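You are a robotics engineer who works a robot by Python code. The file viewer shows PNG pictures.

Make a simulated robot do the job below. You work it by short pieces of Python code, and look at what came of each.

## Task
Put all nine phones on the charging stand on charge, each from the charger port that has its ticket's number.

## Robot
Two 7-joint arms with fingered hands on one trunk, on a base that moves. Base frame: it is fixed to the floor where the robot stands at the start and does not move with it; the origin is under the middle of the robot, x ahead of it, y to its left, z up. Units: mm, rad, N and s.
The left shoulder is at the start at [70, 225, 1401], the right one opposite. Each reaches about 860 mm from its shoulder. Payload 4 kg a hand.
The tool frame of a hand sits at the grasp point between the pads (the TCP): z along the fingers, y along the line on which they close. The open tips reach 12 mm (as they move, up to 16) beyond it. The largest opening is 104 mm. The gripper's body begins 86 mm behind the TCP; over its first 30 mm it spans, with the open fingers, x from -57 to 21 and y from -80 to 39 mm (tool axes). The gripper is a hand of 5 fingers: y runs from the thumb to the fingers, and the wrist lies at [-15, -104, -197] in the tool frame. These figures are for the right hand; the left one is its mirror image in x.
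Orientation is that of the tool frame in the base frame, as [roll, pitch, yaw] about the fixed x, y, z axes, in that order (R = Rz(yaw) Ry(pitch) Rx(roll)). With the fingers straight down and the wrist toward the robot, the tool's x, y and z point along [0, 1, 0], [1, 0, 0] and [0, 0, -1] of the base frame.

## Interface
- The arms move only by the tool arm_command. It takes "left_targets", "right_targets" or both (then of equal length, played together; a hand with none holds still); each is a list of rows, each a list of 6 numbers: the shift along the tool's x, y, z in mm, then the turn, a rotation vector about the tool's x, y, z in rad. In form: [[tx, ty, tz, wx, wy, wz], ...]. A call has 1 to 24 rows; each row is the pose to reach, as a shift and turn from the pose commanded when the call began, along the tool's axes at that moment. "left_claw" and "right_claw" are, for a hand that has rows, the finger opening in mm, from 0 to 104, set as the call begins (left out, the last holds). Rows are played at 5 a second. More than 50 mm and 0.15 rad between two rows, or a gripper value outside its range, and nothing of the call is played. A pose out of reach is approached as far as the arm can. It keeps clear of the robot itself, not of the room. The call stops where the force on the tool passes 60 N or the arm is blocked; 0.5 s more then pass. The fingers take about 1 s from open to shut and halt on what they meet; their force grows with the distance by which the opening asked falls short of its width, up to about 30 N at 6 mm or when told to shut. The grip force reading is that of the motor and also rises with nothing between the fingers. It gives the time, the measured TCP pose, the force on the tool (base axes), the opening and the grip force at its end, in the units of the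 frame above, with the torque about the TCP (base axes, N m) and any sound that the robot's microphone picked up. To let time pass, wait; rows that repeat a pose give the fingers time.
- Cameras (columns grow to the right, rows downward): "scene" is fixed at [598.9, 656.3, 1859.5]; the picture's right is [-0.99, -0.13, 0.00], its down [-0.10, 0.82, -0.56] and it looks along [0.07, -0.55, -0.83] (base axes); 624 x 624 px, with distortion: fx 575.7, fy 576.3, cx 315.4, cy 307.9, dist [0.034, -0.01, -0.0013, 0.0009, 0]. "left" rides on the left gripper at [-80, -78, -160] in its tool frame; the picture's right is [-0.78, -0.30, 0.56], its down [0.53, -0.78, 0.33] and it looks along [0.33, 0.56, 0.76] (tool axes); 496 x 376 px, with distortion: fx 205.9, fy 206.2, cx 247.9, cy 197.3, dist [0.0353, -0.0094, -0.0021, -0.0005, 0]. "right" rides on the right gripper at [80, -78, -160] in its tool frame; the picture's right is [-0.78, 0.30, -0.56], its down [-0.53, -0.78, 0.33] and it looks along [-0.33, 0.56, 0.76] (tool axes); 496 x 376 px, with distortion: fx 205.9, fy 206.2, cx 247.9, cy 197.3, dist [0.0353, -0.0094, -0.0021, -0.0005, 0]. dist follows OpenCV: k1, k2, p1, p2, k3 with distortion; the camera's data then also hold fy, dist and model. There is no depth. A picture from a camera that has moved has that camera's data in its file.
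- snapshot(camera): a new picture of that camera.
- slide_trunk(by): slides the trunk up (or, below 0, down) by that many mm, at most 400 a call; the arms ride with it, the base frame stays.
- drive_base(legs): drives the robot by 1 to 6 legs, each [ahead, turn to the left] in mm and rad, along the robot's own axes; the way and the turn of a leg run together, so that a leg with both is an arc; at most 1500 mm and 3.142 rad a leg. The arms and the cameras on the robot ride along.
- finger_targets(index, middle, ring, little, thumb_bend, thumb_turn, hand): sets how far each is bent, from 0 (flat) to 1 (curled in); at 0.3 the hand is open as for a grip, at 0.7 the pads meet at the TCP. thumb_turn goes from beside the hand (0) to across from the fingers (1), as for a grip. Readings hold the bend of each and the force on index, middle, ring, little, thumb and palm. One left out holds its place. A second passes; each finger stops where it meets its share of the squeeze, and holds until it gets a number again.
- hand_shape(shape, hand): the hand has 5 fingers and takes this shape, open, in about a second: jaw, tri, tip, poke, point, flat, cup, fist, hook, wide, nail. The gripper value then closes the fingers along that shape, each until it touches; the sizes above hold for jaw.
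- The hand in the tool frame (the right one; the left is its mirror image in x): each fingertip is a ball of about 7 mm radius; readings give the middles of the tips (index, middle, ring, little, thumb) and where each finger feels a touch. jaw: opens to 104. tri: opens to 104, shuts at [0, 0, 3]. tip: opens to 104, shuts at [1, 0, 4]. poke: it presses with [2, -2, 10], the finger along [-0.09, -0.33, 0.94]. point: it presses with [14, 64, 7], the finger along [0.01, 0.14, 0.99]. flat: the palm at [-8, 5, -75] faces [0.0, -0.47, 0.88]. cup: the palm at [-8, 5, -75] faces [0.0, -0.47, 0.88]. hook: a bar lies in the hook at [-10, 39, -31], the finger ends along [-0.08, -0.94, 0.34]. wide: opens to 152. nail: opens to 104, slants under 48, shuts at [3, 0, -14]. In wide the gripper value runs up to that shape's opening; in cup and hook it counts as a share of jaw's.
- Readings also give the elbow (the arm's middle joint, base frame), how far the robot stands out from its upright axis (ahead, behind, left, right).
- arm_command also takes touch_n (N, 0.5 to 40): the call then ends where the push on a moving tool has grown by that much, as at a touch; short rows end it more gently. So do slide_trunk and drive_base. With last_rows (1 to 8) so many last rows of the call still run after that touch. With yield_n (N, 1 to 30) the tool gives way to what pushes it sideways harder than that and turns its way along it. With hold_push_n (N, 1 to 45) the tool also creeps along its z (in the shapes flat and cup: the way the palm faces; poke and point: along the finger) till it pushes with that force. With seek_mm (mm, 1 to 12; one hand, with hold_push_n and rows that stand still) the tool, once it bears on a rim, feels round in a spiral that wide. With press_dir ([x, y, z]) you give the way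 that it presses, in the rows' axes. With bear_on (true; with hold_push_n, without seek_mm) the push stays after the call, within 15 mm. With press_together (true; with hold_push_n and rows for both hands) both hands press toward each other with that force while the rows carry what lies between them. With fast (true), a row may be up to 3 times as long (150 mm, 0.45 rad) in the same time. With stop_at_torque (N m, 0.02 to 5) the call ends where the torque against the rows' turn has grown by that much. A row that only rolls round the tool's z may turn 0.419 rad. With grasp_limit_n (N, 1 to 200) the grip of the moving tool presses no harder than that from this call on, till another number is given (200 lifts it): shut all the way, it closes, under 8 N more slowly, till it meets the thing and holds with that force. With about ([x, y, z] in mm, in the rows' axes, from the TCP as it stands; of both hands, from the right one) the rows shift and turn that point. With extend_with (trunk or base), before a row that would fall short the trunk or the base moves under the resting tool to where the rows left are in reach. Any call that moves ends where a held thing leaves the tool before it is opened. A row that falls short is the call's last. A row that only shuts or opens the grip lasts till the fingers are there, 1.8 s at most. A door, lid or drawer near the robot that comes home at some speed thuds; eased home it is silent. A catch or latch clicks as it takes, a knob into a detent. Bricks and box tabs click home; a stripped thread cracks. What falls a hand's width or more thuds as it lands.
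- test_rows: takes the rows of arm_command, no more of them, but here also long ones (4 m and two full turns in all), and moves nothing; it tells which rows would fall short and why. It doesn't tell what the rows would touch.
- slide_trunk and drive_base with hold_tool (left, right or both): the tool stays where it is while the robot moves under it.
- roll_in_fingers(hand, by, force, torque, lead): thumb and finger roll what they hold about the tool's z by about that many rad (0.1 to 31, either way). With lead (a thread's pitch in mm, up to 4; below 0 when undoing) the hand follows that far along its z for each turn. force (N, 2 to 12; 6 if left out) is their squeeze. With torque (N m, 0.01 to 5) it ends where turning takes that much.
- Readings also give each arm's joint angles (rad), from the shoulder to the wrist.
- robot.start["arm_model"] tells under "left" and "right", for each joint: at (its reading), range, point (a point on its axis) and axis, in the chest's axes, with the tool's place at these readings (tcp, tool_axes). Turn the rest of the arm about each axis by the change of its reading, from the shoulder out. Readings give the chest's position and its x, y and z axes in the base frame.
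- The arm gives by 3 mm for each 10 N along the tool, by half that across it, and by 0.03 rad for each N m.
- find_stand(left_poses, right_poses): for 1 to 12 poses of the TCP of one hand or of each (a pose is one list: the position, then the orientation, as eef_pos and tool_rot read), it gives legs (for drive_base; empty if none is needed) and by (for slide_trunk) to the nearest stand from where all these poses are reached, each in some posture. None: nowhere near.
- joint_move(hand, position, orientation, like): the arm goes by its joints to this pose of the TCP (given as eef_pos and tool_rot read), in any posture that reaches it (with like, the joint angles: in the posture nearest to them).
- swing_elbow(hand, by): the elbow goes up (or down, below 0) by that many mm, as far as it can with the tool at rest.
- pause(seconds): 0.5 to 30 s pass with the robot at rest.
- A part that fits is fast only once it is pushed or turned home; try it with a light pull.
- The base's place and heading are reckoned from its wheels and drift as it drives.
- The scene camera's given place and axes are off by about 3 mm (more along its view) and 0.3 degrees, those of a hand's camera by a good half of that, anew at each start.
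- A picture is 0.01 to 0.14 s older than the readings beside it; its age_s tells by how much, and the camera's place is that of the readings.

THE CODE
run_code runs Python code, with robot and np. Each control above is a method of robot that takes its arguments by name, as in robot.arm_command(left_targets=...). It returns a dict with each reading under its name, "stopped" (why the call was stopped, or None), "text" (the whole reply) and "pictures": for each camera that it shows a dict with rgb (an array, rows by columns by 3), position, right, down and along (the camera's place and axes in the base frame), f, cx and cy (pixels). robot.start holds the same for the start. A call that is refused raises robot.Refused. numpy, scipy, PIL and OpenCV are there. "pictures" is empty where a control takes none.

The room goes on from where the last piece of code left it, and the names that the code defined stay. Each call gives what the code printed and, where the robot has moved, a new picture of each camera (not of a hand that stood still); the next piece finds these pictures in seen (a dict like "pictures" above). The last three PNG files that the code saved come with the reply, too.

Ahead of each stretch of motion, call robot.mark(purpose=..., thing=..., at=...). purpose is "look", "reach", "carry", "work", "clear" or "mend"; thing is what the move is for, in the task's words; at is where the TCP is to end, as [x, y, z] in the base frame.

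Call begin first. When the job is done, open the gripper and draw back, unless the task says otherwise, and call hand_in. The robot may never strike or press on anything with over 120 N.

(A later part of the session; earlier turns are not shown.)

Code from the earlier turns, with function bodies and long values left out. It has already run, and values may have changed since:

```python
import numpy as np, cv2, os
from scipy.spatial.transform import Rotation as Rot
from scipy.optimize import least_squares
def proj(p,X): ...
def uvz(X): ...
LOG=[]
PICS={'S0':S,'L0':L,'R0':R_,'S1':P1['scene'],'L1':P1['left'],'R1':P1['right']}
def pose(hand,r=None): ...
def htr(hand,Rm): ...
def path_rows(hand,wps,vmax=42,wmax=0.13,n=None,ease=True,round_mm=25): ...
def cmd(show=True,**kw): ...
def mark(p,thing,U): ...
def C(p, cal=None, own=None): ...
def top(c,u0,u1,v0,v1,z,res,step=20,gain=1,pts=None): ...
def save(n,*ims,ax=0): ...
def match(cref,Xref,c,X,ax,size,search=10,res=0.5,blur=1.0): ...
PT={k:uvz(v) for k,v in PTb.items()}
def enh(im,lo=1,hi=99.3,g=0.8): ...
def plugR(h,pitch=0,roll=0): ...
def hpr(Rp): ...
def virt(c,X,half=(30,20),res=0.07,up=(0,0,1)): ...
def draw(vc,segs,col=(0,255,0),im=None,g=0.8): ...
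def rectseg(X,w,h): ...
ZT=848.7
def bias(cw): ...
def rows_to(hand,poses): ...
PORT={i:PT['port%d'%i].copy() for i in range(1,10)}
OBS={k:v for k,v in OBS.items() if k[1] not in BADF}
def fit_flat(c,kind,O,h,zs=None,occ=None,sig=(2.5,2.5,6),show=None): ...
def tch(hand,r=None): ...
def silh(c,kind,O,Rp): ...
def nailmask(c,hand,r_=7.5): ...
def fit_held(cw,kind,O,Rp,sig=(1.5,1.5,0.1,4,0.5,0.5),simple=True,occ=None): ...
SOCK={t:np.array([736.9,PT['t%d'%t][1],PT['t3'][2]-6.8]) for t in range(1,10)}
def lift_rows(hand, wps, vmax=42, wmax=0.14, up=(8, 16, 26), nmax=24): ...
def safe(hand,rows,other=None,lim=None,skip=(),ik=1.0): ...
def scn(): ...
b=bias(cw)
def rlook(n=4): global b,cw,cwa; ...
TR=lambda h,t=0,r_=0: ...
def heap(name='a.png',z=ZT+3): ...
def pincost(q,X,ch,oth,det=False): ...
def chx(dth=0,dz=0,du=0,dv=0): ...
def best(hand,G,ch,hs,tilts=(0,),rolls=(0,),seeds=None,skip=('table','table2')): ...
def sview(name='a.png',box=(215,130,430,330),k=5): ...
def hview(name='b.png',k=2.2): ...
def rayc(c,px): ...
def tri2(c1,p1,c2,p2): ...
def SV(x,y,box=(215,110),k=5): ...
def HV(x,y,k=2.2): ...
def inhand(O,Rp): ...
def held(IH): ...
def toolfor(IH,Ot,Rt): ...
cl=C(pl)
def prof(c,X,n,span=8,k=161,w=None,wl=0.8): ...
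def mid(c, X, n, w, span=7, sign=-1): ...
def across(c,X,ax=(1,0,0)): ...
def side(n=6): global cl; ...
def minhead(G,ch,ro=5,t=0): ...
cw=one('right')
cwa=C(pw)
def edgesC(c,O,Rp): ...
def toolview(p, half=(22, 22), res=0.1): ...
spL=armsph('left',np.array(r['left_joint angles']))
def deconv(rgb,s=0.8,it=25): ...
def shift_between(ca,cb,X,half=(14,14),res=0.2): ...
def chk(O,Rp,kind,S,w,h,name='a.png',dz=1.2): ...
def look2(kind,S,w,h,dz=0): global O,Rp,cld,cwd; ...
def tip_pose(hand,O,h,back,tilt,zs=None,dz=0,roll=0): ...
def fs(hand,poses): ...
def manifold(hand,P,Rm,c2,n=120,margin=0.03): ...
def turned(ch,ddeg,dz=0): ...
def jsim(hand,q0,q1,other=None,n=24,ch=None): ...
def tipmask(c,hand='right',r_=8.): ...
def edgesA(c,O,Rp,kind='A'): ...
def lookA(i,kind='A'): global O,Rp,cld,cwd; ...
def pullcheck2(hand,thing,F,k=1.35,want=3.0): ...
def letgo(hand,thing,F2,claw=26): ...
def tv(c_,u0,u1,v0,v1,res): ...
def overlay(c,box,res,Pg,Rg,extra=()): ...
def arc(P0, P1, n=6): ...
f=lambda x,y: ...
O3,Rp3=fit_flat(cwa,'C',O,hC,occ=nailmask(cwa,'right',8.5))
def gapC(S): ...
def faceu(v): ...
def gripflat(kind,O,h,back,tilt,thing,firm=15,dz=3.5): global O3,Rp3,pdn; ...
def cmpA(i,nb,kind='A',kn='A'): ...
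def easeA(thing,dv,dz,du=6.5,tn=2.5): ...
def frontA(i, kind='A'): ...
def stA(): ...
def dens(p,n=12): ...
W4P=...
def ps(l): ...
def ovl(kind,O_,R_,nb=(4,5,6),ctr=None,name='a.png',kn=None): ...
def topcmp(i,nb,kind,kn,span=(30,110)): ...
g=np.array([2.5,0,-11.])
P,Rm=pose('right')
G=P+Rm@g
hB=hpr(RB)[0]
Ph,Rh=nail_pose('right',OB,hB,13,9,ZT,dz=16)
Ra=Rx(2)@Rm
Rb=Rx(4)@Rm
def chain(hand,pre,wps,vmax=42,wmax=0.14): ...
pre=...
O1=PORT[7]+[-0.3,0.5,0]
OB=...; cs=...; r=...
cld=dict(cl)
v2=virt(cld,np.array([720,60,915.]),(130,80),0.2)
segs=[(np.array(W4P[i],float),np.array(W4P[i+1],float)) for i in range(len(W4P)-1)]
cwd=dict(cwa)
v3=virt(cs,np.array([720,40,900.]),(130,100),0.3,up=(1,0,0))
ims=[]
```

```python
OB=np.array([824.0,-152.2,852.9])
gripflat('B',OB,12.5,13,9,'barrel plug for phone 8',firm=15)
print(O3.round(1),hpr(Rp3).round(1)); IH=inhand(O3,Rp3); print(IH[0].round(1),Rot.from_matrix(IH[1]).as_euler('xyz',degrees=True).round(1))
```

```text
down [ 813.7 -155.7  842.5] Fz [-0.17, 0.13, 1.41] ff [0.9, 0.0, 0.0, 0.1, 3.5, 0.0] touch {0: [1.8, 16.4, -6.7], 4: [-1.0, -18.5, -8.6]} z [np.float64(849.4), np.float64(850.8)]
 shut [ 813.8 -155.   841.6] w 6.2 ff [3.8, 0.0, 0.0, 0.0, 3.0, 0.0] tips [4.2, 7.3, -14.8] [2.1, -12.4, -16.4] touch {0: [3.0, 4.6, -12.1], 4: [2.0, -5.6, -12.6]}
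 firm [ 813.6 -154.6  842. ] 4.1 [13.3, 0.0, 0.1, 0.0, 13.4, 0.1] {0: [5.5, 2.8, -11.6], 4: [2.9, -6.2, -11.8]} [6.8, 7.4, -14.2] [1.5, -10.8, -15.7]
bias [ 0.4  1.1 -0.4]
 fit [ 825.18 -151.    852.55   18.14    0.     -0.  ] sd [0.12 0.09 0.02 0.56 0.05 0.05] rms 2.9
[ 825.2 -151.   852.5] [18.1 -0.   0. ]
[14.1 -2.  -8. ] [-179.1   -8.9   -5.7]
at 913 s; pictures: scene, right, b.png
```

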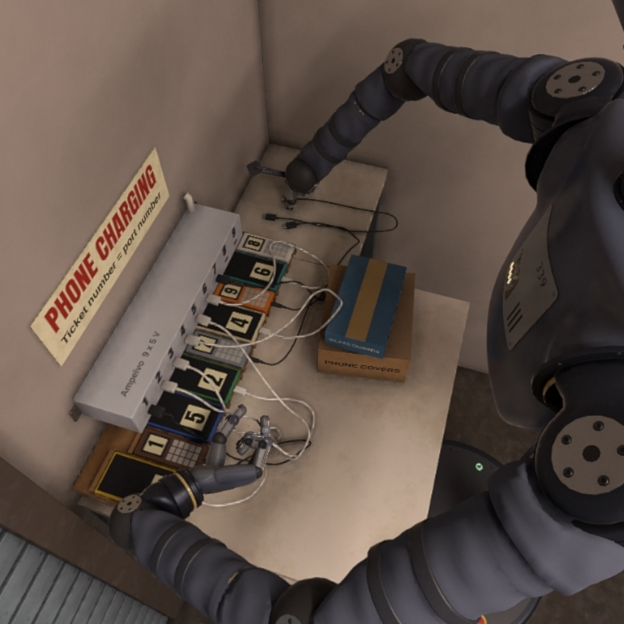

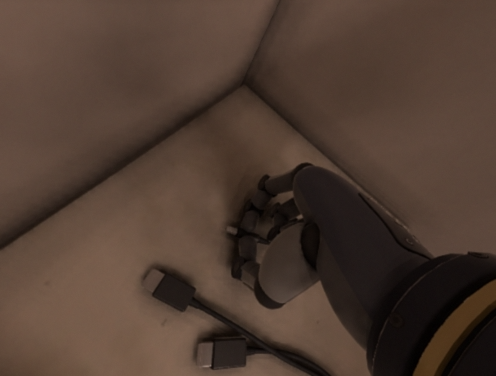

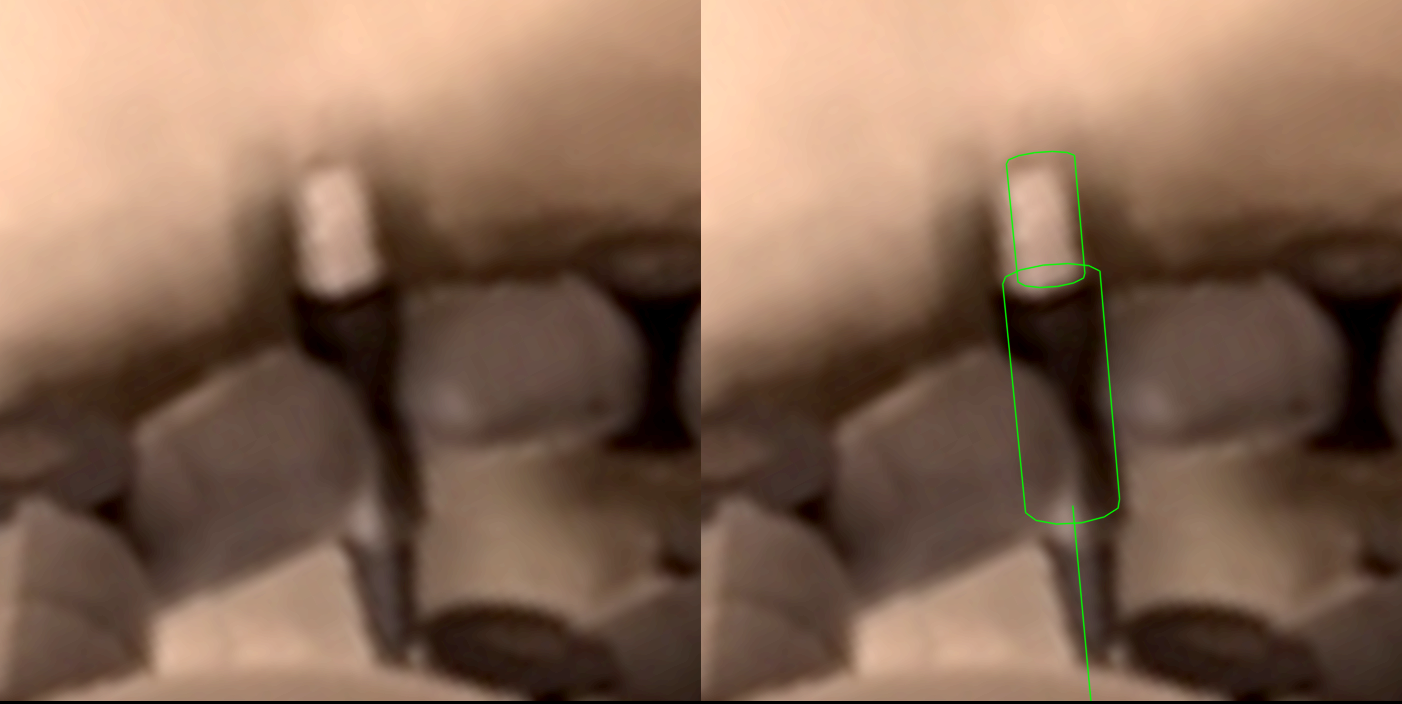

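```python
IH=inhand(O3+[-0.6,0.3,0.6],plugR(hpr(Rp3)[0]-2))
Pt,Rt=toolfor(IH,SOCK[8]+[-9.6-11,0,0],plugR(0)); print(Pt.round(1),htr('right',Rt).round(1))
wps=[((800,-135,915),TR(10,9,0)),((750,-45,955),TR(3,9,0)),(Pt+[2,-12,52],Rt),(Pt+[0,0,22],Rt),(Pt,Rt)]
rows=lift_rows('right',wps,vmax=36,wmax=0.14); print(len(rows))
rows=safe('right',rows,spL,skip=('cordsD',))
print(robot.test_rows(right_targets=rows)['text'])
```

```text
[704.4  45.3 895.3] [-3.6  8.9 -0. ]
13
right 13 rows; q [ 1.19  0.73 -2.1   1.66 -2.27  1.49 -0.04] {'table2': (6.1, 0), 'stand': (18.5, 12), 'blue': (31.2, 12), 'brown': (24.7, 12), 'ikerr': (-0.3, 12)}
every row is in reach
right fingertips at the last pose, as now bent (base frame): [[703.0, -96.0, 908.0], [684.0, -82.0, 949.0], [667.0, -74.0, 954.0], [655.0, -71.0, 957.0], [702.0, -77.0, 909.0]]
at 913 s; pictures: scene
```

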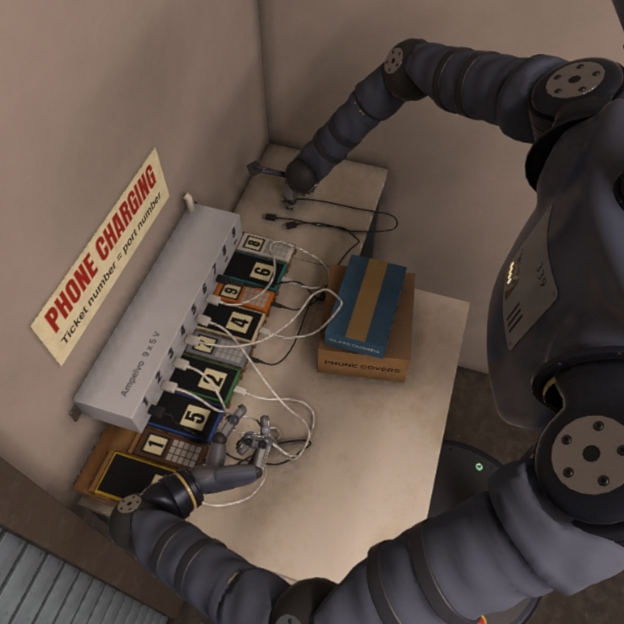

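```python
mark('carry','barrel plug for phone 8',Pt)
r=cmd(right_targets=rows); print(tch('right'))
look2('B',SOCK[8],5.5,5.5)
cs=scn(); save('c.png',enh(top(cs,500,930,-330,330,ZT+4,0.6,step=50),g=0.8))
```

```text
t 916.2 stopped None
  right P [702.5  44.6 893.2] h/t/r [-3.9  9.1 -0.2] F [-0.9 -0.2 -0.4] w 1.7 g 6.8 tips [4.9, 7.1, -13.0] [3.0, -11.1, -15.2] ff [7.0, 0.0, 0.1, 0.0, 7.3, 0.0] elb [ 591.  -68. 1294.] q [ 1.18  0.73 -2.08  1.66 -2.28  1.5  -0.04]
  >> right joints allow a turn about the tool's z of: [3.665, -0.873]
{0: [2.3, 2.4, -9.1], 4: [1.8, -6.4, -8.8]}
R411 own [-0.32 -1.02 -1.19 -0.74 -0.03  0.47] rms px 1.07
bias [-1.4  0.4 -1.5]
held [716.14  45.84 905.4 ] [-0.3  0.1 -0.2] tip depth -11.2
at 917 s; pictures: scene, right, a.png, c.png
```

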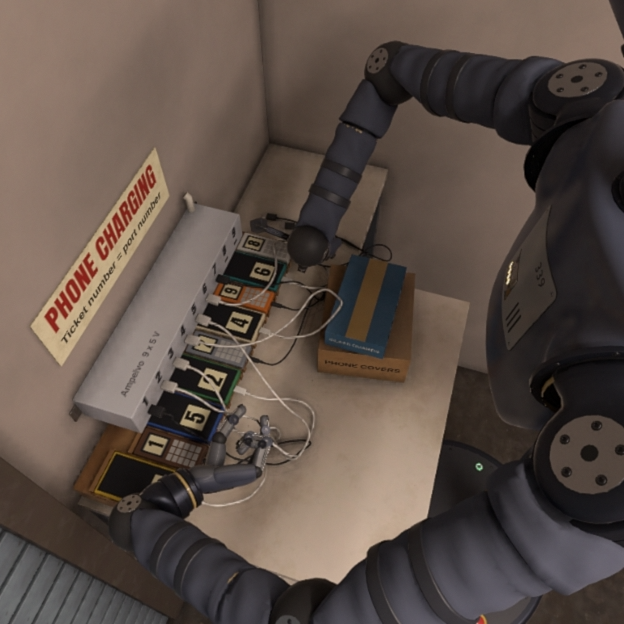

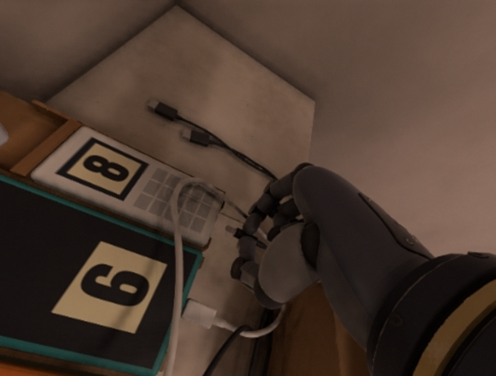

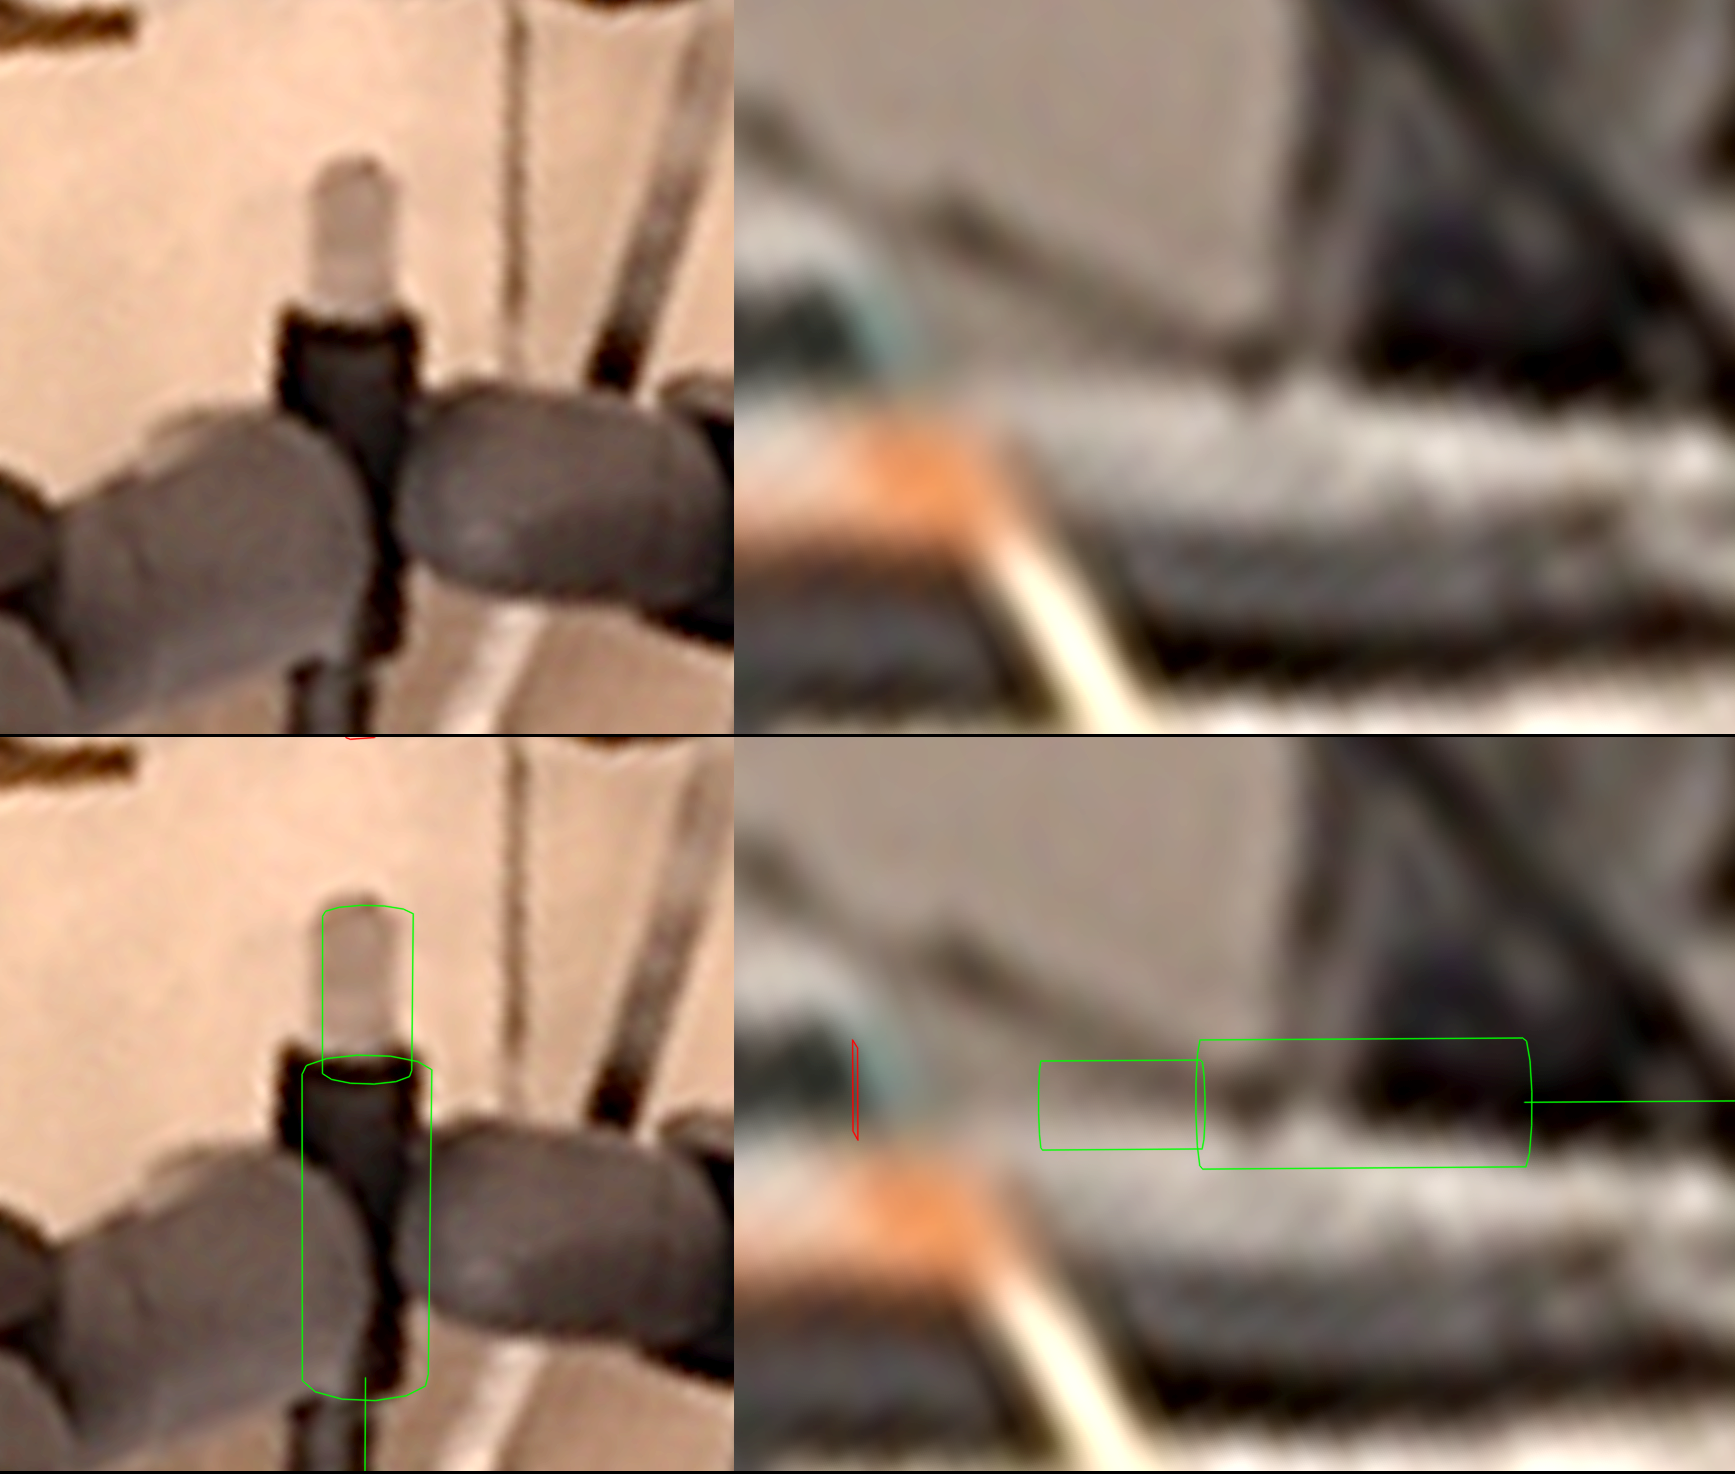

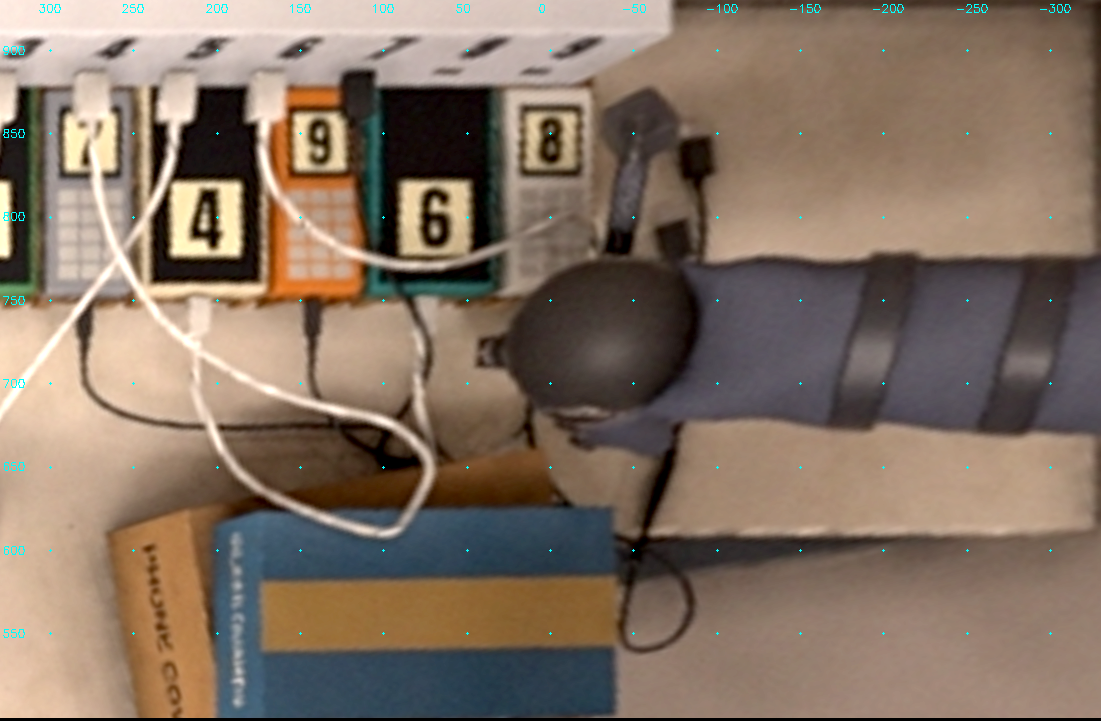

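```python
print({k:np.round(v,1) for k,v in SOCK.items()})
for i,l in enumerate(LOG):
    if 'snap' in l['text']:
        P,Rm=ps(l)
        if P[2]<930 and l['right_width']<6.5:
            print('---')
            for j in range(max(0,i-8),i+2):
                m=LOG[j]; P,Rm=ps(m); t=m.get('right_touch')
                print(j,P.round(1),htr('right',Rm).round(1),'F',uvz(m.get('right_mean force',m['right_force'])).round(1),m['right_width'],m['right_finger forces'][0],t and t[0],t and t[4],m['right_fingertips'][0],m['right_fingertips'][4])
```

```text
{1: array([736.9, 512.1, 906.5]), 2: array([736.9, 370.8, 906.5]), 3: array([736.9, 577. , 906.5]), 4: array([736.9, 240.8, 906.5]), 5: array([736.9, 446.8, 906.5]), 6: array([736.9, 110.6, 906.5]), 7: array([736.9, 305.9, 906.5]), 8: array([736.9,  45.8, 906.5]), 9: array([736.9, 176. , 906.5])}
---
195 [711.3 -92.7 843.5] [-84.5   0.2   0.5] F [-0.8 -0.1  2.6] 4.5 4.3 [1.8, 3.4, -10.1] [2.3, -5.6, -11.7] [3.9, 8.2, -13.8] [1.7, -10.3, -16.6]
196 [ 741.3  111.1 1044.5] [14.8 -0.2 16.2] F [ 0.4  0.1 -0.5] 2.2 15.7 [1.8, 2.4, -10.1] [1.2, -5.6, -9.7] [4.1, 7.2, -14.6] [3.3, -11.8, -14.2]
197 [704.6 304.7 903.7] [-3.5 -0.4  8.6] F [ 0.2 -0.2 -0.3] 2.0 16.8 [1.7, 1.9, -10.1] [2.0, -6.4, -10.1] [4.4, 7.6, -12.5] [2.2, -10.7, -15.3]
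198 [710.2 304.4 896.7] [-4.8  1.7  8.7] F [ 0.3 -1.  -0.2] 2.0 16.9 [1.3, 2.2, -11.2] [1.8, -5.7, -10.0] [4.4, 7.6, -12.5] [2.2, -10.7, -15.3]
199 [716.9 305.  897.6] [-4.8  1.8  8.7] F [0.9 0.5 0.3] 1.9 17.7 [2.8, 2.7, -9.7] [1.3, -6.3, -9.8] [4.4, 7.6, -12.5] [2.2, -10.7, -15.3]
200 [717.5 304.4 899.1] [-4.8  1.7  8.6] F [-4.4 -0.1  0.6] 1.9 17.6 [1.7, 3.3, -10.1] [2.6, -5.9, -10.4] [4.4, 7.6, -12.5] [2.7, -10.0, -15.6]
201 [719.5 306.2 897.6] [-4.6  1.6  8.6] F [-7.5 -0.4  1.3] 1.9 17.5 [2.1, 3.1, -9.4] [1.9, -6.3, -9.5] [4.4, 7.6, -12.5] [2.7, -10.0, -15.6]
202 [720.9 306.3 896.8] [-4.6  1.6  8.5] F [-10.3  -0.6   0.6] 1.8 17.9 [2.3, 3.7, -9.3] [1.5, -5.2, -9.6] [4.2, 8.3, -12.7] [1.5, -10.6, -15.9]
203 [723.5 304.3 898. ] [-4.7  1.6  8.6] F [-7.7 -0.9  1.1] 1.8 17.8 [1.5, 2.8, -10.3] [0.2, -3.9, -10.6] [4.3, 6.8, -13.1] [1.5, -10.6, -15.9]
204 [722.8 303.7 896.9] [-4.8  1.7  8.7] F [ 1.   0.9 -0.1] 1.8 18.1 [0.6, 1.9, -9.6] [1.9, -5.3, -10.1] [4.3, 6.8, -13.1] [1.5, -11.2, -14.8]
---
247 [ 745.6 -180.4  862.2] [-69.4  -0.3  -0.2] F [0.3 0.7 0. ] 6.0 15.5 [2.9, 4.0, -13.4] [3.2, -8.2, -15.4] [4.2, 8.1, -14.3] [3.0, -12.9, -14.7]
248 [704.8 237.7 895. ] [ 1.4 13.6 -1.1] F [-0.1  0.9 -0.5] 5.5 15.4 [2.5, 3.7, -14.1] [3.3, -7.3, -15.3] [4.2, 8.1, -14.3] [3.7, -12.3, -16.1]
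249 [714.1 239.1 893.5] [-1.7 12.  -1. ] F [-0.5 -0.7 -0.3] 5.5 15.5 [2.8, 5.3, -13.6] [3.3, -7.4, -15.1] [4.2, 8.1, -14.3] [3.7, -12.3, -16.1]
250 [720.3 237.7 894.3] [-1.7 12.1 -1. ] F [-1.2  0.1 -1. ] 5.6 15.6 [2.9, 5.7, -13.7] [2.9, -7.0, -13.7] [4.2, 8.1, -14.3] [2.1, -11.8, -15.5]
251 [720.5 238.2 894.3] [-1.6 12.  -0.9] F [-5.6 -0.2 -0.5] 5.5 15.3 [3.5, 4.2, -13.6] [3.9, -7.8, -14.5] [4.2, 8.1, -14.3] [3.4, -12.2, -16.5]
252 [719.9 237.4 894.3] [-1.6 12.1 -0.9] F [-2.2  1.1 -1.7] 5.7 15.2 [4.3, 3.9, -13.2] [3.8, -8.3, -14.7] [4.2, 8.1, -14.3] [2.7, -13.5, -14.7]
253 [720.4 238.4 893.9] [-1.6 12.1 -1. ] F [-7.1 -0.  -0.4] 5.7 15.5 [3.4, 4.2, -15.0] [3.6, -8.8, -13.8] [4.2, 8.1, -14.3] [2.1, -12.0, -15.7]
254 [722.9 237.4 893.4] [-1.6 12.1 -1. ] F [-10.4  -0.6  -0.2] 5.7 16.0 [2.6, 5.4, -13.6] [3.9, -7.5, -14.3] [4.2, 8.1, -14.3] [2.1, -12.0, -15.7]
255 [725.7 237.5 891.9] [-1.6 12.1 -1. ] F [-9.  -0.9 -0. ] 5.8 16.1 [3.3, 5.0, -13.6] [2.8, -7.5, -13.8] [4.2, 8.1, -14.3] [2.1, -12.0, -15.7]
256 [721.9 236.2 892.9] [-1.6 12.  -1. ] F [ 1.4  1.  -0.9] 5.7 15.3 [4.1, 3.7, -13.5] [5.1, -7.5, -14.7] [4.2, 8.1, -14.3] [3.9, -13.2, -14.4]
---
307 [702.4 174.6 894.8] [-8.4  1.8 -1.3] F [-0.2 -0.7  0.1] 2.2 5.8 [2.4, 3.1, -11.0] [2.8, -5.4, -11.1] [4.4, 7.2, -13.0] [3.7, -10.8, -15.3]
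308 [706.8 173.7 901.4] [-2.9  1.8 -1.3] F [-0.  -0.2  0.3] 2.2 5.7 [3.9, 3.1, -11.3] [3.4, -5.0, -11.3] [4.4, 7.2, -13.0] [3.7, -10.8, -15.3]
309 [710.2 173.9 897.6] [-0.4  4.8 -1.2] F [ 0.3 -0.4 -0.2] 2.1 5.9 [3.3, 2.7, -10.9] [3.5, -5.2, -10.0] [4.4, 7.2, -13.0] [2.3, -10.2, -14.9]
310 [715.2 173.6 897.4] [-0.4  4.8 -1.3] F [-1.1 -0.8 -0.7] 2.5 9.5 [4.9, 2.9, -10.0] [5.7, -4.7, -9.8] [5.2, 7.6, -12.7] [3.4, -9.5, -14.7]
311 [718.1 175.  896.8] [-0.3  4.8 -1.3] F [-3.2 -0.8  0.4] 1.7 16.8 [1.0, 2.8, -9.4] [1.5, -4.2, -9.3] [3.8, 7.5, -12.6] [1.9, -9.9, -15.6]
312 [720.  173.8 896.6] [-0.3  4.8 -1.3] F [-6.3 -0.   0.5] 1.6 16.6 [0.6, 1.9, -9.0] [0.6, -4.4, -10.4] [4.4, 7.8, -13.0] [1.9, -9.9, -15.6]
313 [719.8 172.6 896.2] [-0.4  4.8 -1.3] F [-7.9 -1.7  1.6] 1.5 17.5 [1.6, 2.5, -10.9] [-0.3, -4.7, -10.3] [4.4, 7.8, -13.0] [1.6, -9.9, -14.5]
314 [722.1 173.6 896.9] [-0.4  4.8 -1.3] F [-10.5  -1.9   1. ] 1.6 17.6 [2.0, 3.1, -10.2] [-0.1, -5.1, -10.0] [4.4, 7.8, -13.0] [1.6, -9.9, -14.5]
315 [725.2 173.3 897. ] [-0.4  4.8 -1.3] F [-8.  -0.8  1. ] 2.1 17.9 [1.5, 3.3, -9.5] [0.6, -5.1, -11.4] [4.6, 6.6, -12.9] [0.9, -10.2, -16.3]
316 [723.3 174.2 896.1] [-0.3  4.9 -1.2] F [2.  0.7 0.6] 2.2 17.3 [1.4, 2.8, -9.8] [2.3, -5.0, -10.1] [4.6, 6.6, -12.9] [2.8, -10.0, -14.5]
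at 917 s; pictures: none, as the robot has not moved
```

```python
side(80); rlook(30)
O1,R1=fit_held(cwa,'B',np.array([716.9,46.7,903.7]),plugR(-3),sig=(1.5,1.5,0.1,4,0.3,0.3)); print(O1.round(2),hpr(R1).round(1))
cld=dict(cl); cld['rgb']=deconv(cl['rgb'],0.7,20); cwd=dict(cwa); cwd['rgb']=deconv(cwa['rgb'],0.6,12)
v2=virt(cld,O1-[14,0,0],(50,22),0.08); v1=virt(cwd,O1+[8,0,0],(50,36),0.125,up=(1,0,0))
save('a.png',np.concatenate([draw(v2,[]),draw(v2,silh(cl,'B',O1,R1))],0))
save('b.png',np.concatenate([draw(v1,[]),draw(v1,rectseg(SOCK[8],5.5,5.5),(255,0,0),draw(v1,silh(cwa,'B',O1,R1)))],1))
im=np.ascontiguousarray(enh(top(cwd,725,800,10,85,913.2,0.08,step=10),g=0.7)); X=int(round((85-SOCK[8][1])/0.08)); cv2.line(im,(X,0),(X,2000),(255,0,0),1); save('c.png',im)
```

```text
R413 own [-0.52 -1.05 -1.32 -0.69 -0.11  0.42] rms px 1.05
bias [-1.7  0.3 -1.5]
 fit [717.35  46.29 903.68  -2.94  -0.37  -0.11] sd [0.08 0.09 0.1  0.59 0.33 0.3 ] rms 6.4
[717.35  46.29 903.68] [-2.9 -0.4 -0.1]
at 917 s; pictures: a.png, b.png, c.png
```

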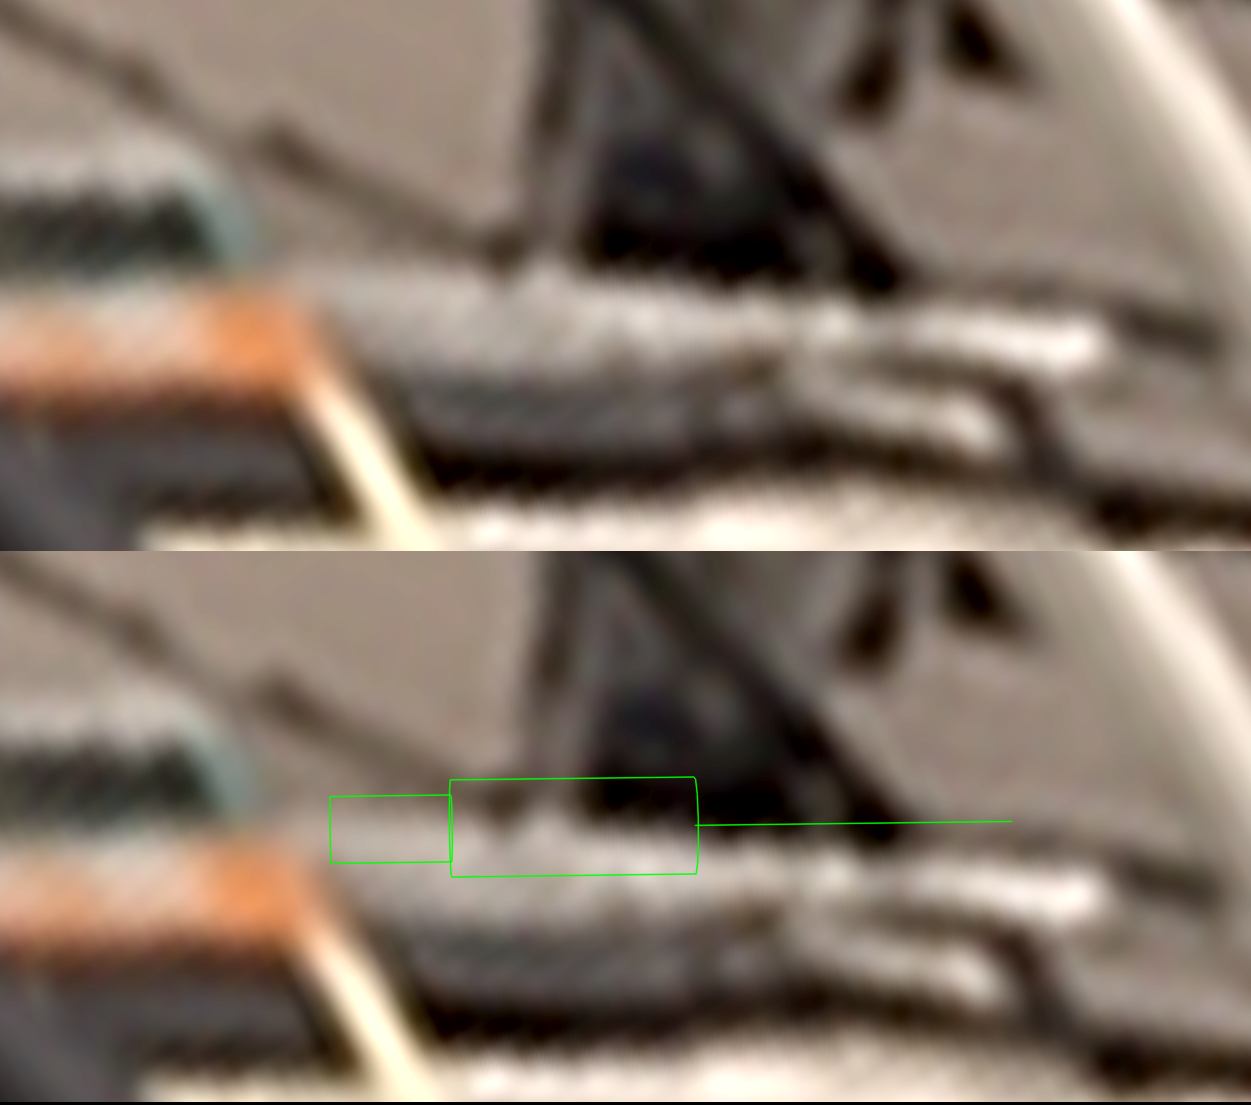

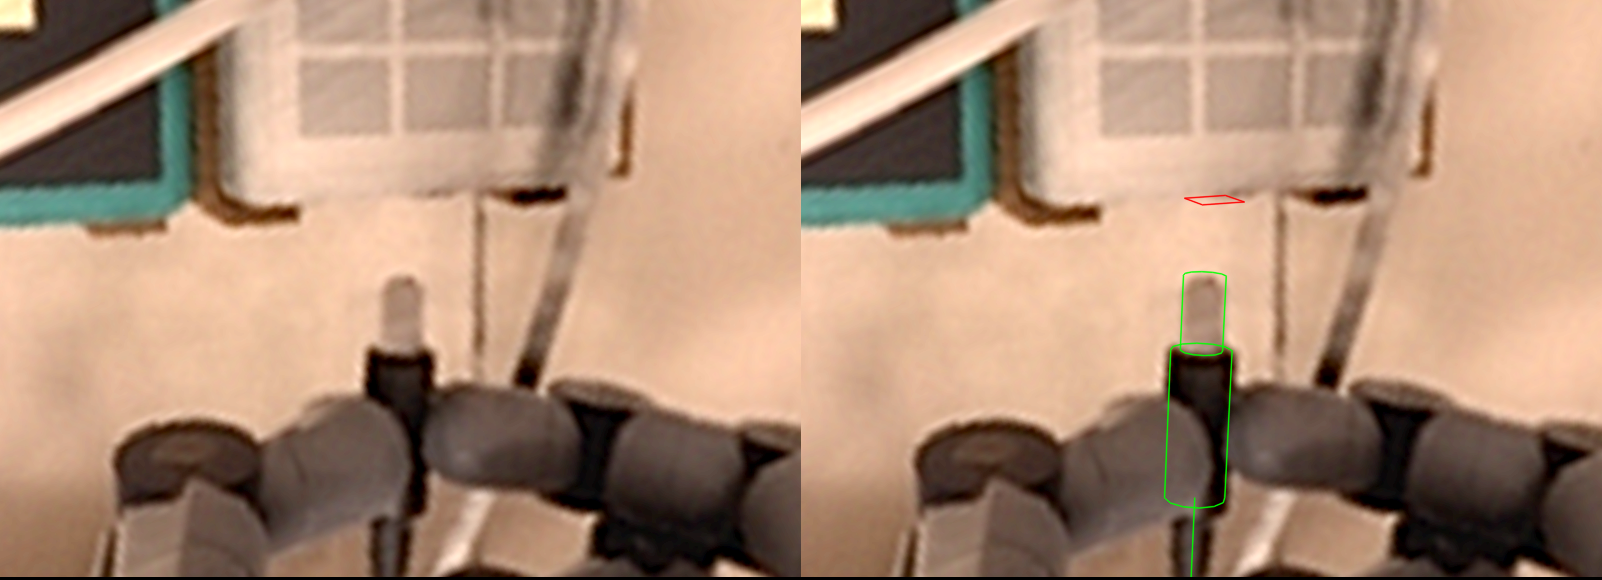

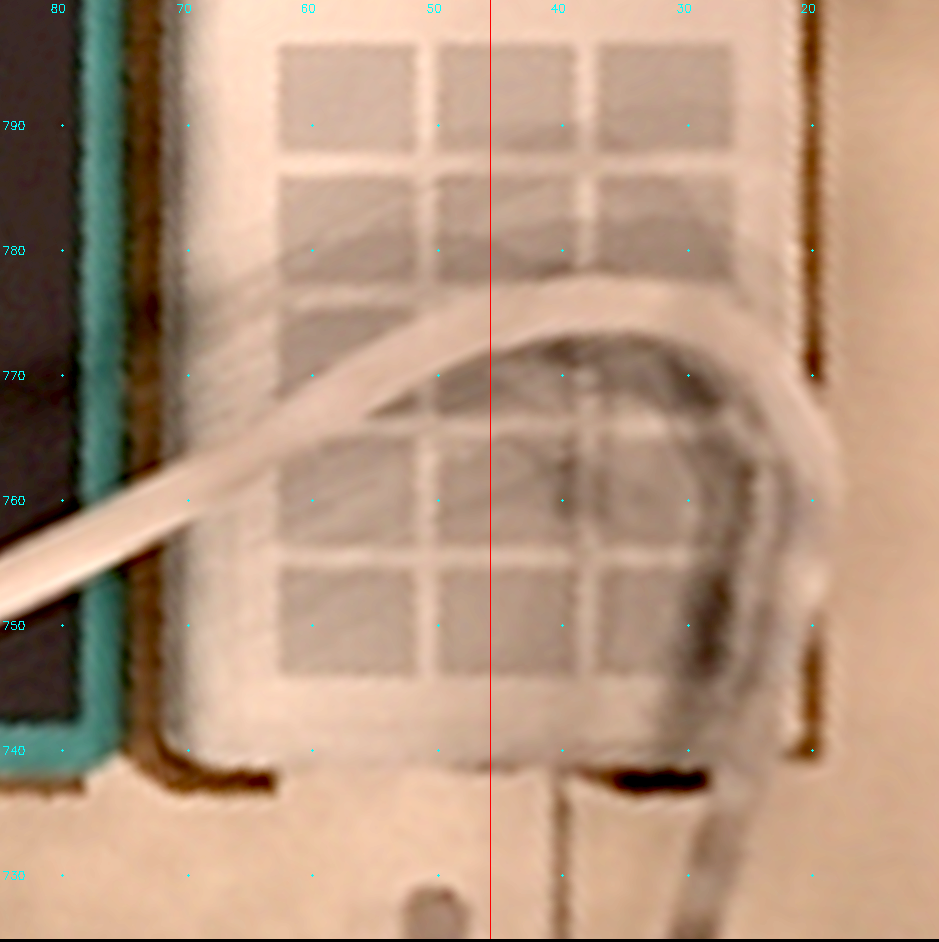

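```python
def keypad(c,v0,z,u=793,sgn=1):
    out=[]
    for s_ in(1,-1):
        s,p=prof(c,np.array([u,v0+s_*18.3,z]),(0,1,0),span=3.5,k=71,w=(1,0,0),wl=2.5); d=np.gradient(p)*s_*sgn; d=np.maximum(d-0.5*d.max(),0); out.append(v0+s_*18.3+(d*s).sum()/d.sum())
    return round((out[0]+out[1])/2,2),round(out[0]-out[1],2)
print('ph8 now',cwa['position'].round(1),[keypad(cwa,45,913.2,u) for u in(793,782)])
for nm in list(PICS.keys()):
    if nm[0]=='R' and nm[1:].isdigit() and int(nm[1:])>=250:
        c=C(PICS[nm]); q=proj(c,np.array([[793,45.8,913.2]]))[0]
        if 40<q[0]<225 and 30<q[1]<340 and np.linalg.norm(c['position']-[793,45.8,913.2])<260 and PICS[nm].get('own') is not None:
            try: print(nm,c['position'].round(0),'8:',keypad(c,45,913.2),'9:',keypad(c,176,913.2,sgn=-1))
            except Exception as e: pass
```

```text
ph8 now [ 764.8  117.5 1066. ] [(np.float64(44.51), np.float64(36.58)), (np.float64(44.56), np.float64(36.53))]
R317 [ 790.  243. 1058.] 8: (np.float64(45.78), np.float64(35.7)) 9: (np.float64(175.73), np.float64(36.44))
R319 [ 788.  250. 1062.] 8: (np.float64(45.15), np.float64(36.27)) 9: (np.float64(175.76), np.float64(36.39))
R320 [ 778.  254. 1064.] 8: (np.float64(45.46), np.float64(35.98)) 9: (np.float64(175.86), np.float64(36.48))
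R354 [ 775.  184. 1067.] 8: (np.float64(45.75), np.float64(35.96)) 9: (np.float64(175.97), np.float64(36.29))
R356 [ 775.  185. 1067.] 8: (np.float64(45.6), np.float64(35.94)) 9: (np.float64(176.01), np.float64(36.3))
R357 [ 782.  186. 1061.] 8: (np.float64(45.69), np.float64(36.09)) 9: (np.float64(175.84), np.float64(36.25))
R358 [ 784.  186. 1062.] 8: (np.float64(45.71), np.float64(35.99)) 9: (np.float64(175.73), np.float64(36.11))
R359 [ 786.  185. 1062.] 8: (np.float64(45.3), np.float64(36.16)) 9: (np.float64(175.72), np.float64(36.17))
R360 [ 789.  186. 1063.] 8: (np.float64(45.43), np.float64(36.01)) 9: (np.float64(175.65), np.float64(36.29))
R361 [ 790.  187. 1063.] 8: (np.float64(45.31), np.float64(36.06)) 9: (np.float64(175.79), np.float64(36.29))
code534:4: RuntimeWarning: invalid value encountered in scalar divide
  s,p=prof(c,np.array([u,v0+s_*18.3,z]),(0,1,0),span=3.5,k=71,w=(1,0,0),wl=2.5); d=np.gradient(p)*s_*sgn; d=np.maximum(d-0.5*d.max(),0); out.append(v0+s_*18.3+(d*s).sum()/d.sum())
R411 [ 764.  117. 1066.] 8: (np.float64(44.63), np.float64(36.42)) 9: (np.float64(nan), np.float64(nan))
R413 [ 765.  117. 1066.] 8: (np.float64(44.53), np.float64(36.53)) 9: (np.float64(nan), np.float64(nan))
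at 917 s; pictures: none, as the robot has not moved
```

```python
def resid(name):
    c=C(PICS[name])
    for (k,f),uv in OBS.items():
        if k==name: print(f,PT[f].round(1),(proj(c,PT[f][None])[0]-uv).round(2))
resid('R413'); print(); resid('R357')
```

```text
g6_0 [758.4  90.7 913.6] [ 2.96 -1.69]
g6_1 [758.3 130.4 912.6] [-0.1  -0.34]
g6_2 [800.3  90.8 913.6] [ 0.04 -0.17]
g6_3 [800.2 130.6 913.4] [-0.53  0.58]
g6_4 [769.3 110.7 913.5] [-0.23  0.14]
t6 [779.5 110.6 913.3] [ 0.13 -0.05]
t8 [823.2  45.8 913.3] [0.21 1.73]

g9_0 [753.5 169.3 924.2] [ 5.06 -0.37]
g9_1 [754.4 182.2 913.3] [-0.63 -0.48]
g9_3 [775.1 182.3 912.2] [-1.35 -0.02]
g6_0 [758.4  90.7 913.6] [ 0.65 -0.07]
g6_1 [758.3 130.4 912.6] [0.13 0.6 ]
g6_2 [800.3  90.8 913.6] [ 0.06 -0.51]
g6_3 [800.2 130.6 913.4] [-0.81  0.18]
g6_4 [769.3 110.7 913.5] [0.15 0.46]
g8_3 [775.7  51.4 910.2] [-1.73  0.76]
t6 [779.5 110.6 913.3] [0.14 0.06]
t8 [823.2  45.8 913.3] [ 0.08 -0.05]
at 917 s; pictures: none, as the robot has not moved
```

```python
cr=C(PICS['R357']); save('a.png',np.concatenate([enh(top(cr,725,860,10,160,913.2,0.2,step=20),g=0.7),enh(top(cwa,725,860,10,160,913.2,0.2,step=20),g=0.7)],1))
```

```text
at 917 s; pictures: a.png
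```

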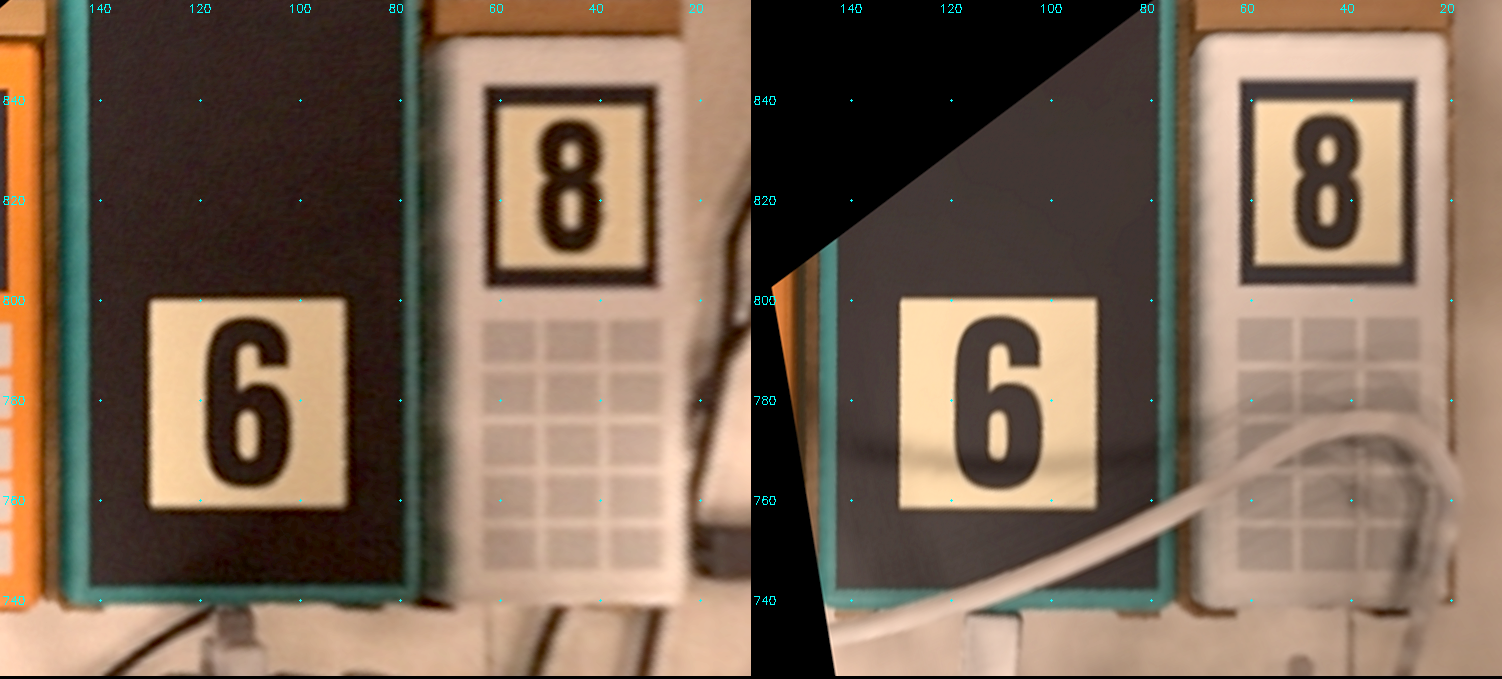

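```python
PTS8=[(800.3,130.3),(800.3,90.7),(758.4,130.3),(779,110.6),(790,110.6),(768,110.6),(841,61),(841,30),(805,61),(805,30),(823,45.8),(830,45.8),(816,45.8),(792,58),(792,45.7),(792,33),(749,60),(750,52),(743,79),(851,66)]
def dense(c,refs=('R357','R354','R360'),pts=PTS8,th=0.85,show=True):
    X=[];uv=[]
    for u,v in pts:
        Xp=np.array([u,v,913.2]); got=[]
        for rf in refs:
            m=match(C(PICS[rf]),Xp,c,Xp,'z',(13,13),search=3,res=0.25,blur=0.7)
            if m is not None and m[2]>th: got.append((m[0],m[1],m[2]))
        if got:
            X.append(Xp); uv.append(np.mean([a[0] for a in got],0))
            if show: print((u,v),np.mean([a[1]-Xp for a in got],0)[:2].round(2),len(got),round(float(np.mean([a[2] for a in got])),2))
    return np.array(X),np.array(uv)
X,uv=dense(cwa)
p=dict(PICS['Rw']); 
s=least_squares(lambda o:np.r_[((proj(C(p,own=o),X)-uv)/0.15).ravel(),o/np.array([1.0]*3+[1.5]*3)],np.zeros(6),loss='soft_l1',f_scale=1.5)
print(s.x.round(2)); c2=C(p,own=s.x); print(c2['position'].round(2),cwa['position'].round(2)); print((proj(c2,X)-uv).round(2).tolist())
```

```text
(800.3, 130.3) [0.18 0.16] 3 1.0
(800.3, 90.7) [ 0.09 -0.18] 3 1.0
(758.4, 130.3) [-0.28  0.22] 3 1.0
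(779, 110.6) [-0.1   0.07] 3 1.0
(790, 110.6) [-0.    0.02] 3 0.99
(768, 110.6) [-0.16  0.1 ] 3 0.99
(841, 61) [ 1.2  -0.82] 3 1.0
(841, 30) [ 1.19 -1.28] 3 1.0
(805, 61) [ 0.74 -0.82] 3 1.0
(805, 30) [ 0.72 -1.3 ] 3 0.99
(823, 45.8) [ 0.94 -1.1 ] 3 0.98
(830, 45.8) [ 1.04 -1.1 ] 3 0.98
(816, 45.8) [ 0.88 -1.09] 3 0.98
(792, 58) [ 0.56 -1.02] 3 0.92
(792, 33) [ 0.18 -1.93] 2 0.89
(851, 66) [ 0.86 -0.82] 2 0.99
[-1.5  -0.85  0.75 -5.67 -1.23  0.67]
[ 765.03  116.72 1063.85] [ 764.77  117.45 1066.01]
[[-0.3, 0.2], [-0.33, -0.37], [0.16, -0.04], [-0.03, -0.27], [-0.22, -0.19], [0.19, -0.3], [0.08, 0.15], [-0.02, -0.09], [0.32, 0.14], [0.2, -0.04], [0.07, 0.08], [0.03, 0.08], [0.18, 0.1], [0.25, 0.29], [-0.61, 0.4], [-0.97, -0.09]]
at 917 s; pictures: none, as the robot has not moved
```

```python
def rlook8(n=12,show=False):
    global cw,cwa,b
    rlook(n); X,uv=dense(cwa,show=show); p=dict(PICS['Rw'])
    s=least_squares(lambda o:np.r_[((proj(C(p,own=o),X)-uv)/0.2).ravel(),o/np.array([1.0]*3+[1.5]*3)],np.zeros(6),loss='soft_l1',f_scale=1.5)
    PICS['Rw']['own']=s.x; PICS[cw['name']]['own']=s.x; cw=C(PICS[cw['name']]); cwa=C(PICS['Rw']); b=bias(cw)
    print('dense',len(X),s.x.round(2),'rms %.2f'%np.sqrt(((proj(cwa,X)-uv)**2).mean()),'bias',b.round(1),'keypad',keypad(cwa,45.5,913.2))
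rlook8(30)
zt=pose('right')[0][2]-b[2]+8.9; print('z by touch',zt)
O1,R1=fit_held(cwa,'B',np.array([717.5,46.6,zt]),plugR(-3),sig=(1.5,1.5,0.1,4,0.3,0.3)); print(O1.round(2),hpr(R1).round(1))
IH=inhand(O1,R1); print(IH[0].round(1))
S8=np.array([736.9,45.65,906.46])
Pt,Rt=toolfor(IH,S8+[-9.6-3.0,0,0],plugR(0)); print(Pt.round(1),htr('right',Rt).round(1))
```

```text
R414 own [-0.53 -1.04 -1.3  -0.69 -0.11  0.42] rms px 1.05
bias [-1.7  0.3 -1.5]
dense 16 [-1.6  -0.58  0.69 -4.04 -0.56  1.08] rms 0.29 bias [-1.8  0.1  1. ] keypad (np.float64(45.64), np.float64(35.95))
z by touch 901.0866334986416
 fit [717.48  46.48 901.08  -2.15  -0.39  -0.07] sd [0.08 0.08 0.1  0.59 0.34 0.3 ] rms 7.5
[717.48  46.48 901.08] [-2.1 -0.4 -0.1]
[14.2 -2.9 -6.8]
[709.4  43.3 898.5] [-1.8  9.4 -0.1]
at 917 s; pictures: none, as the robot has not moved
```

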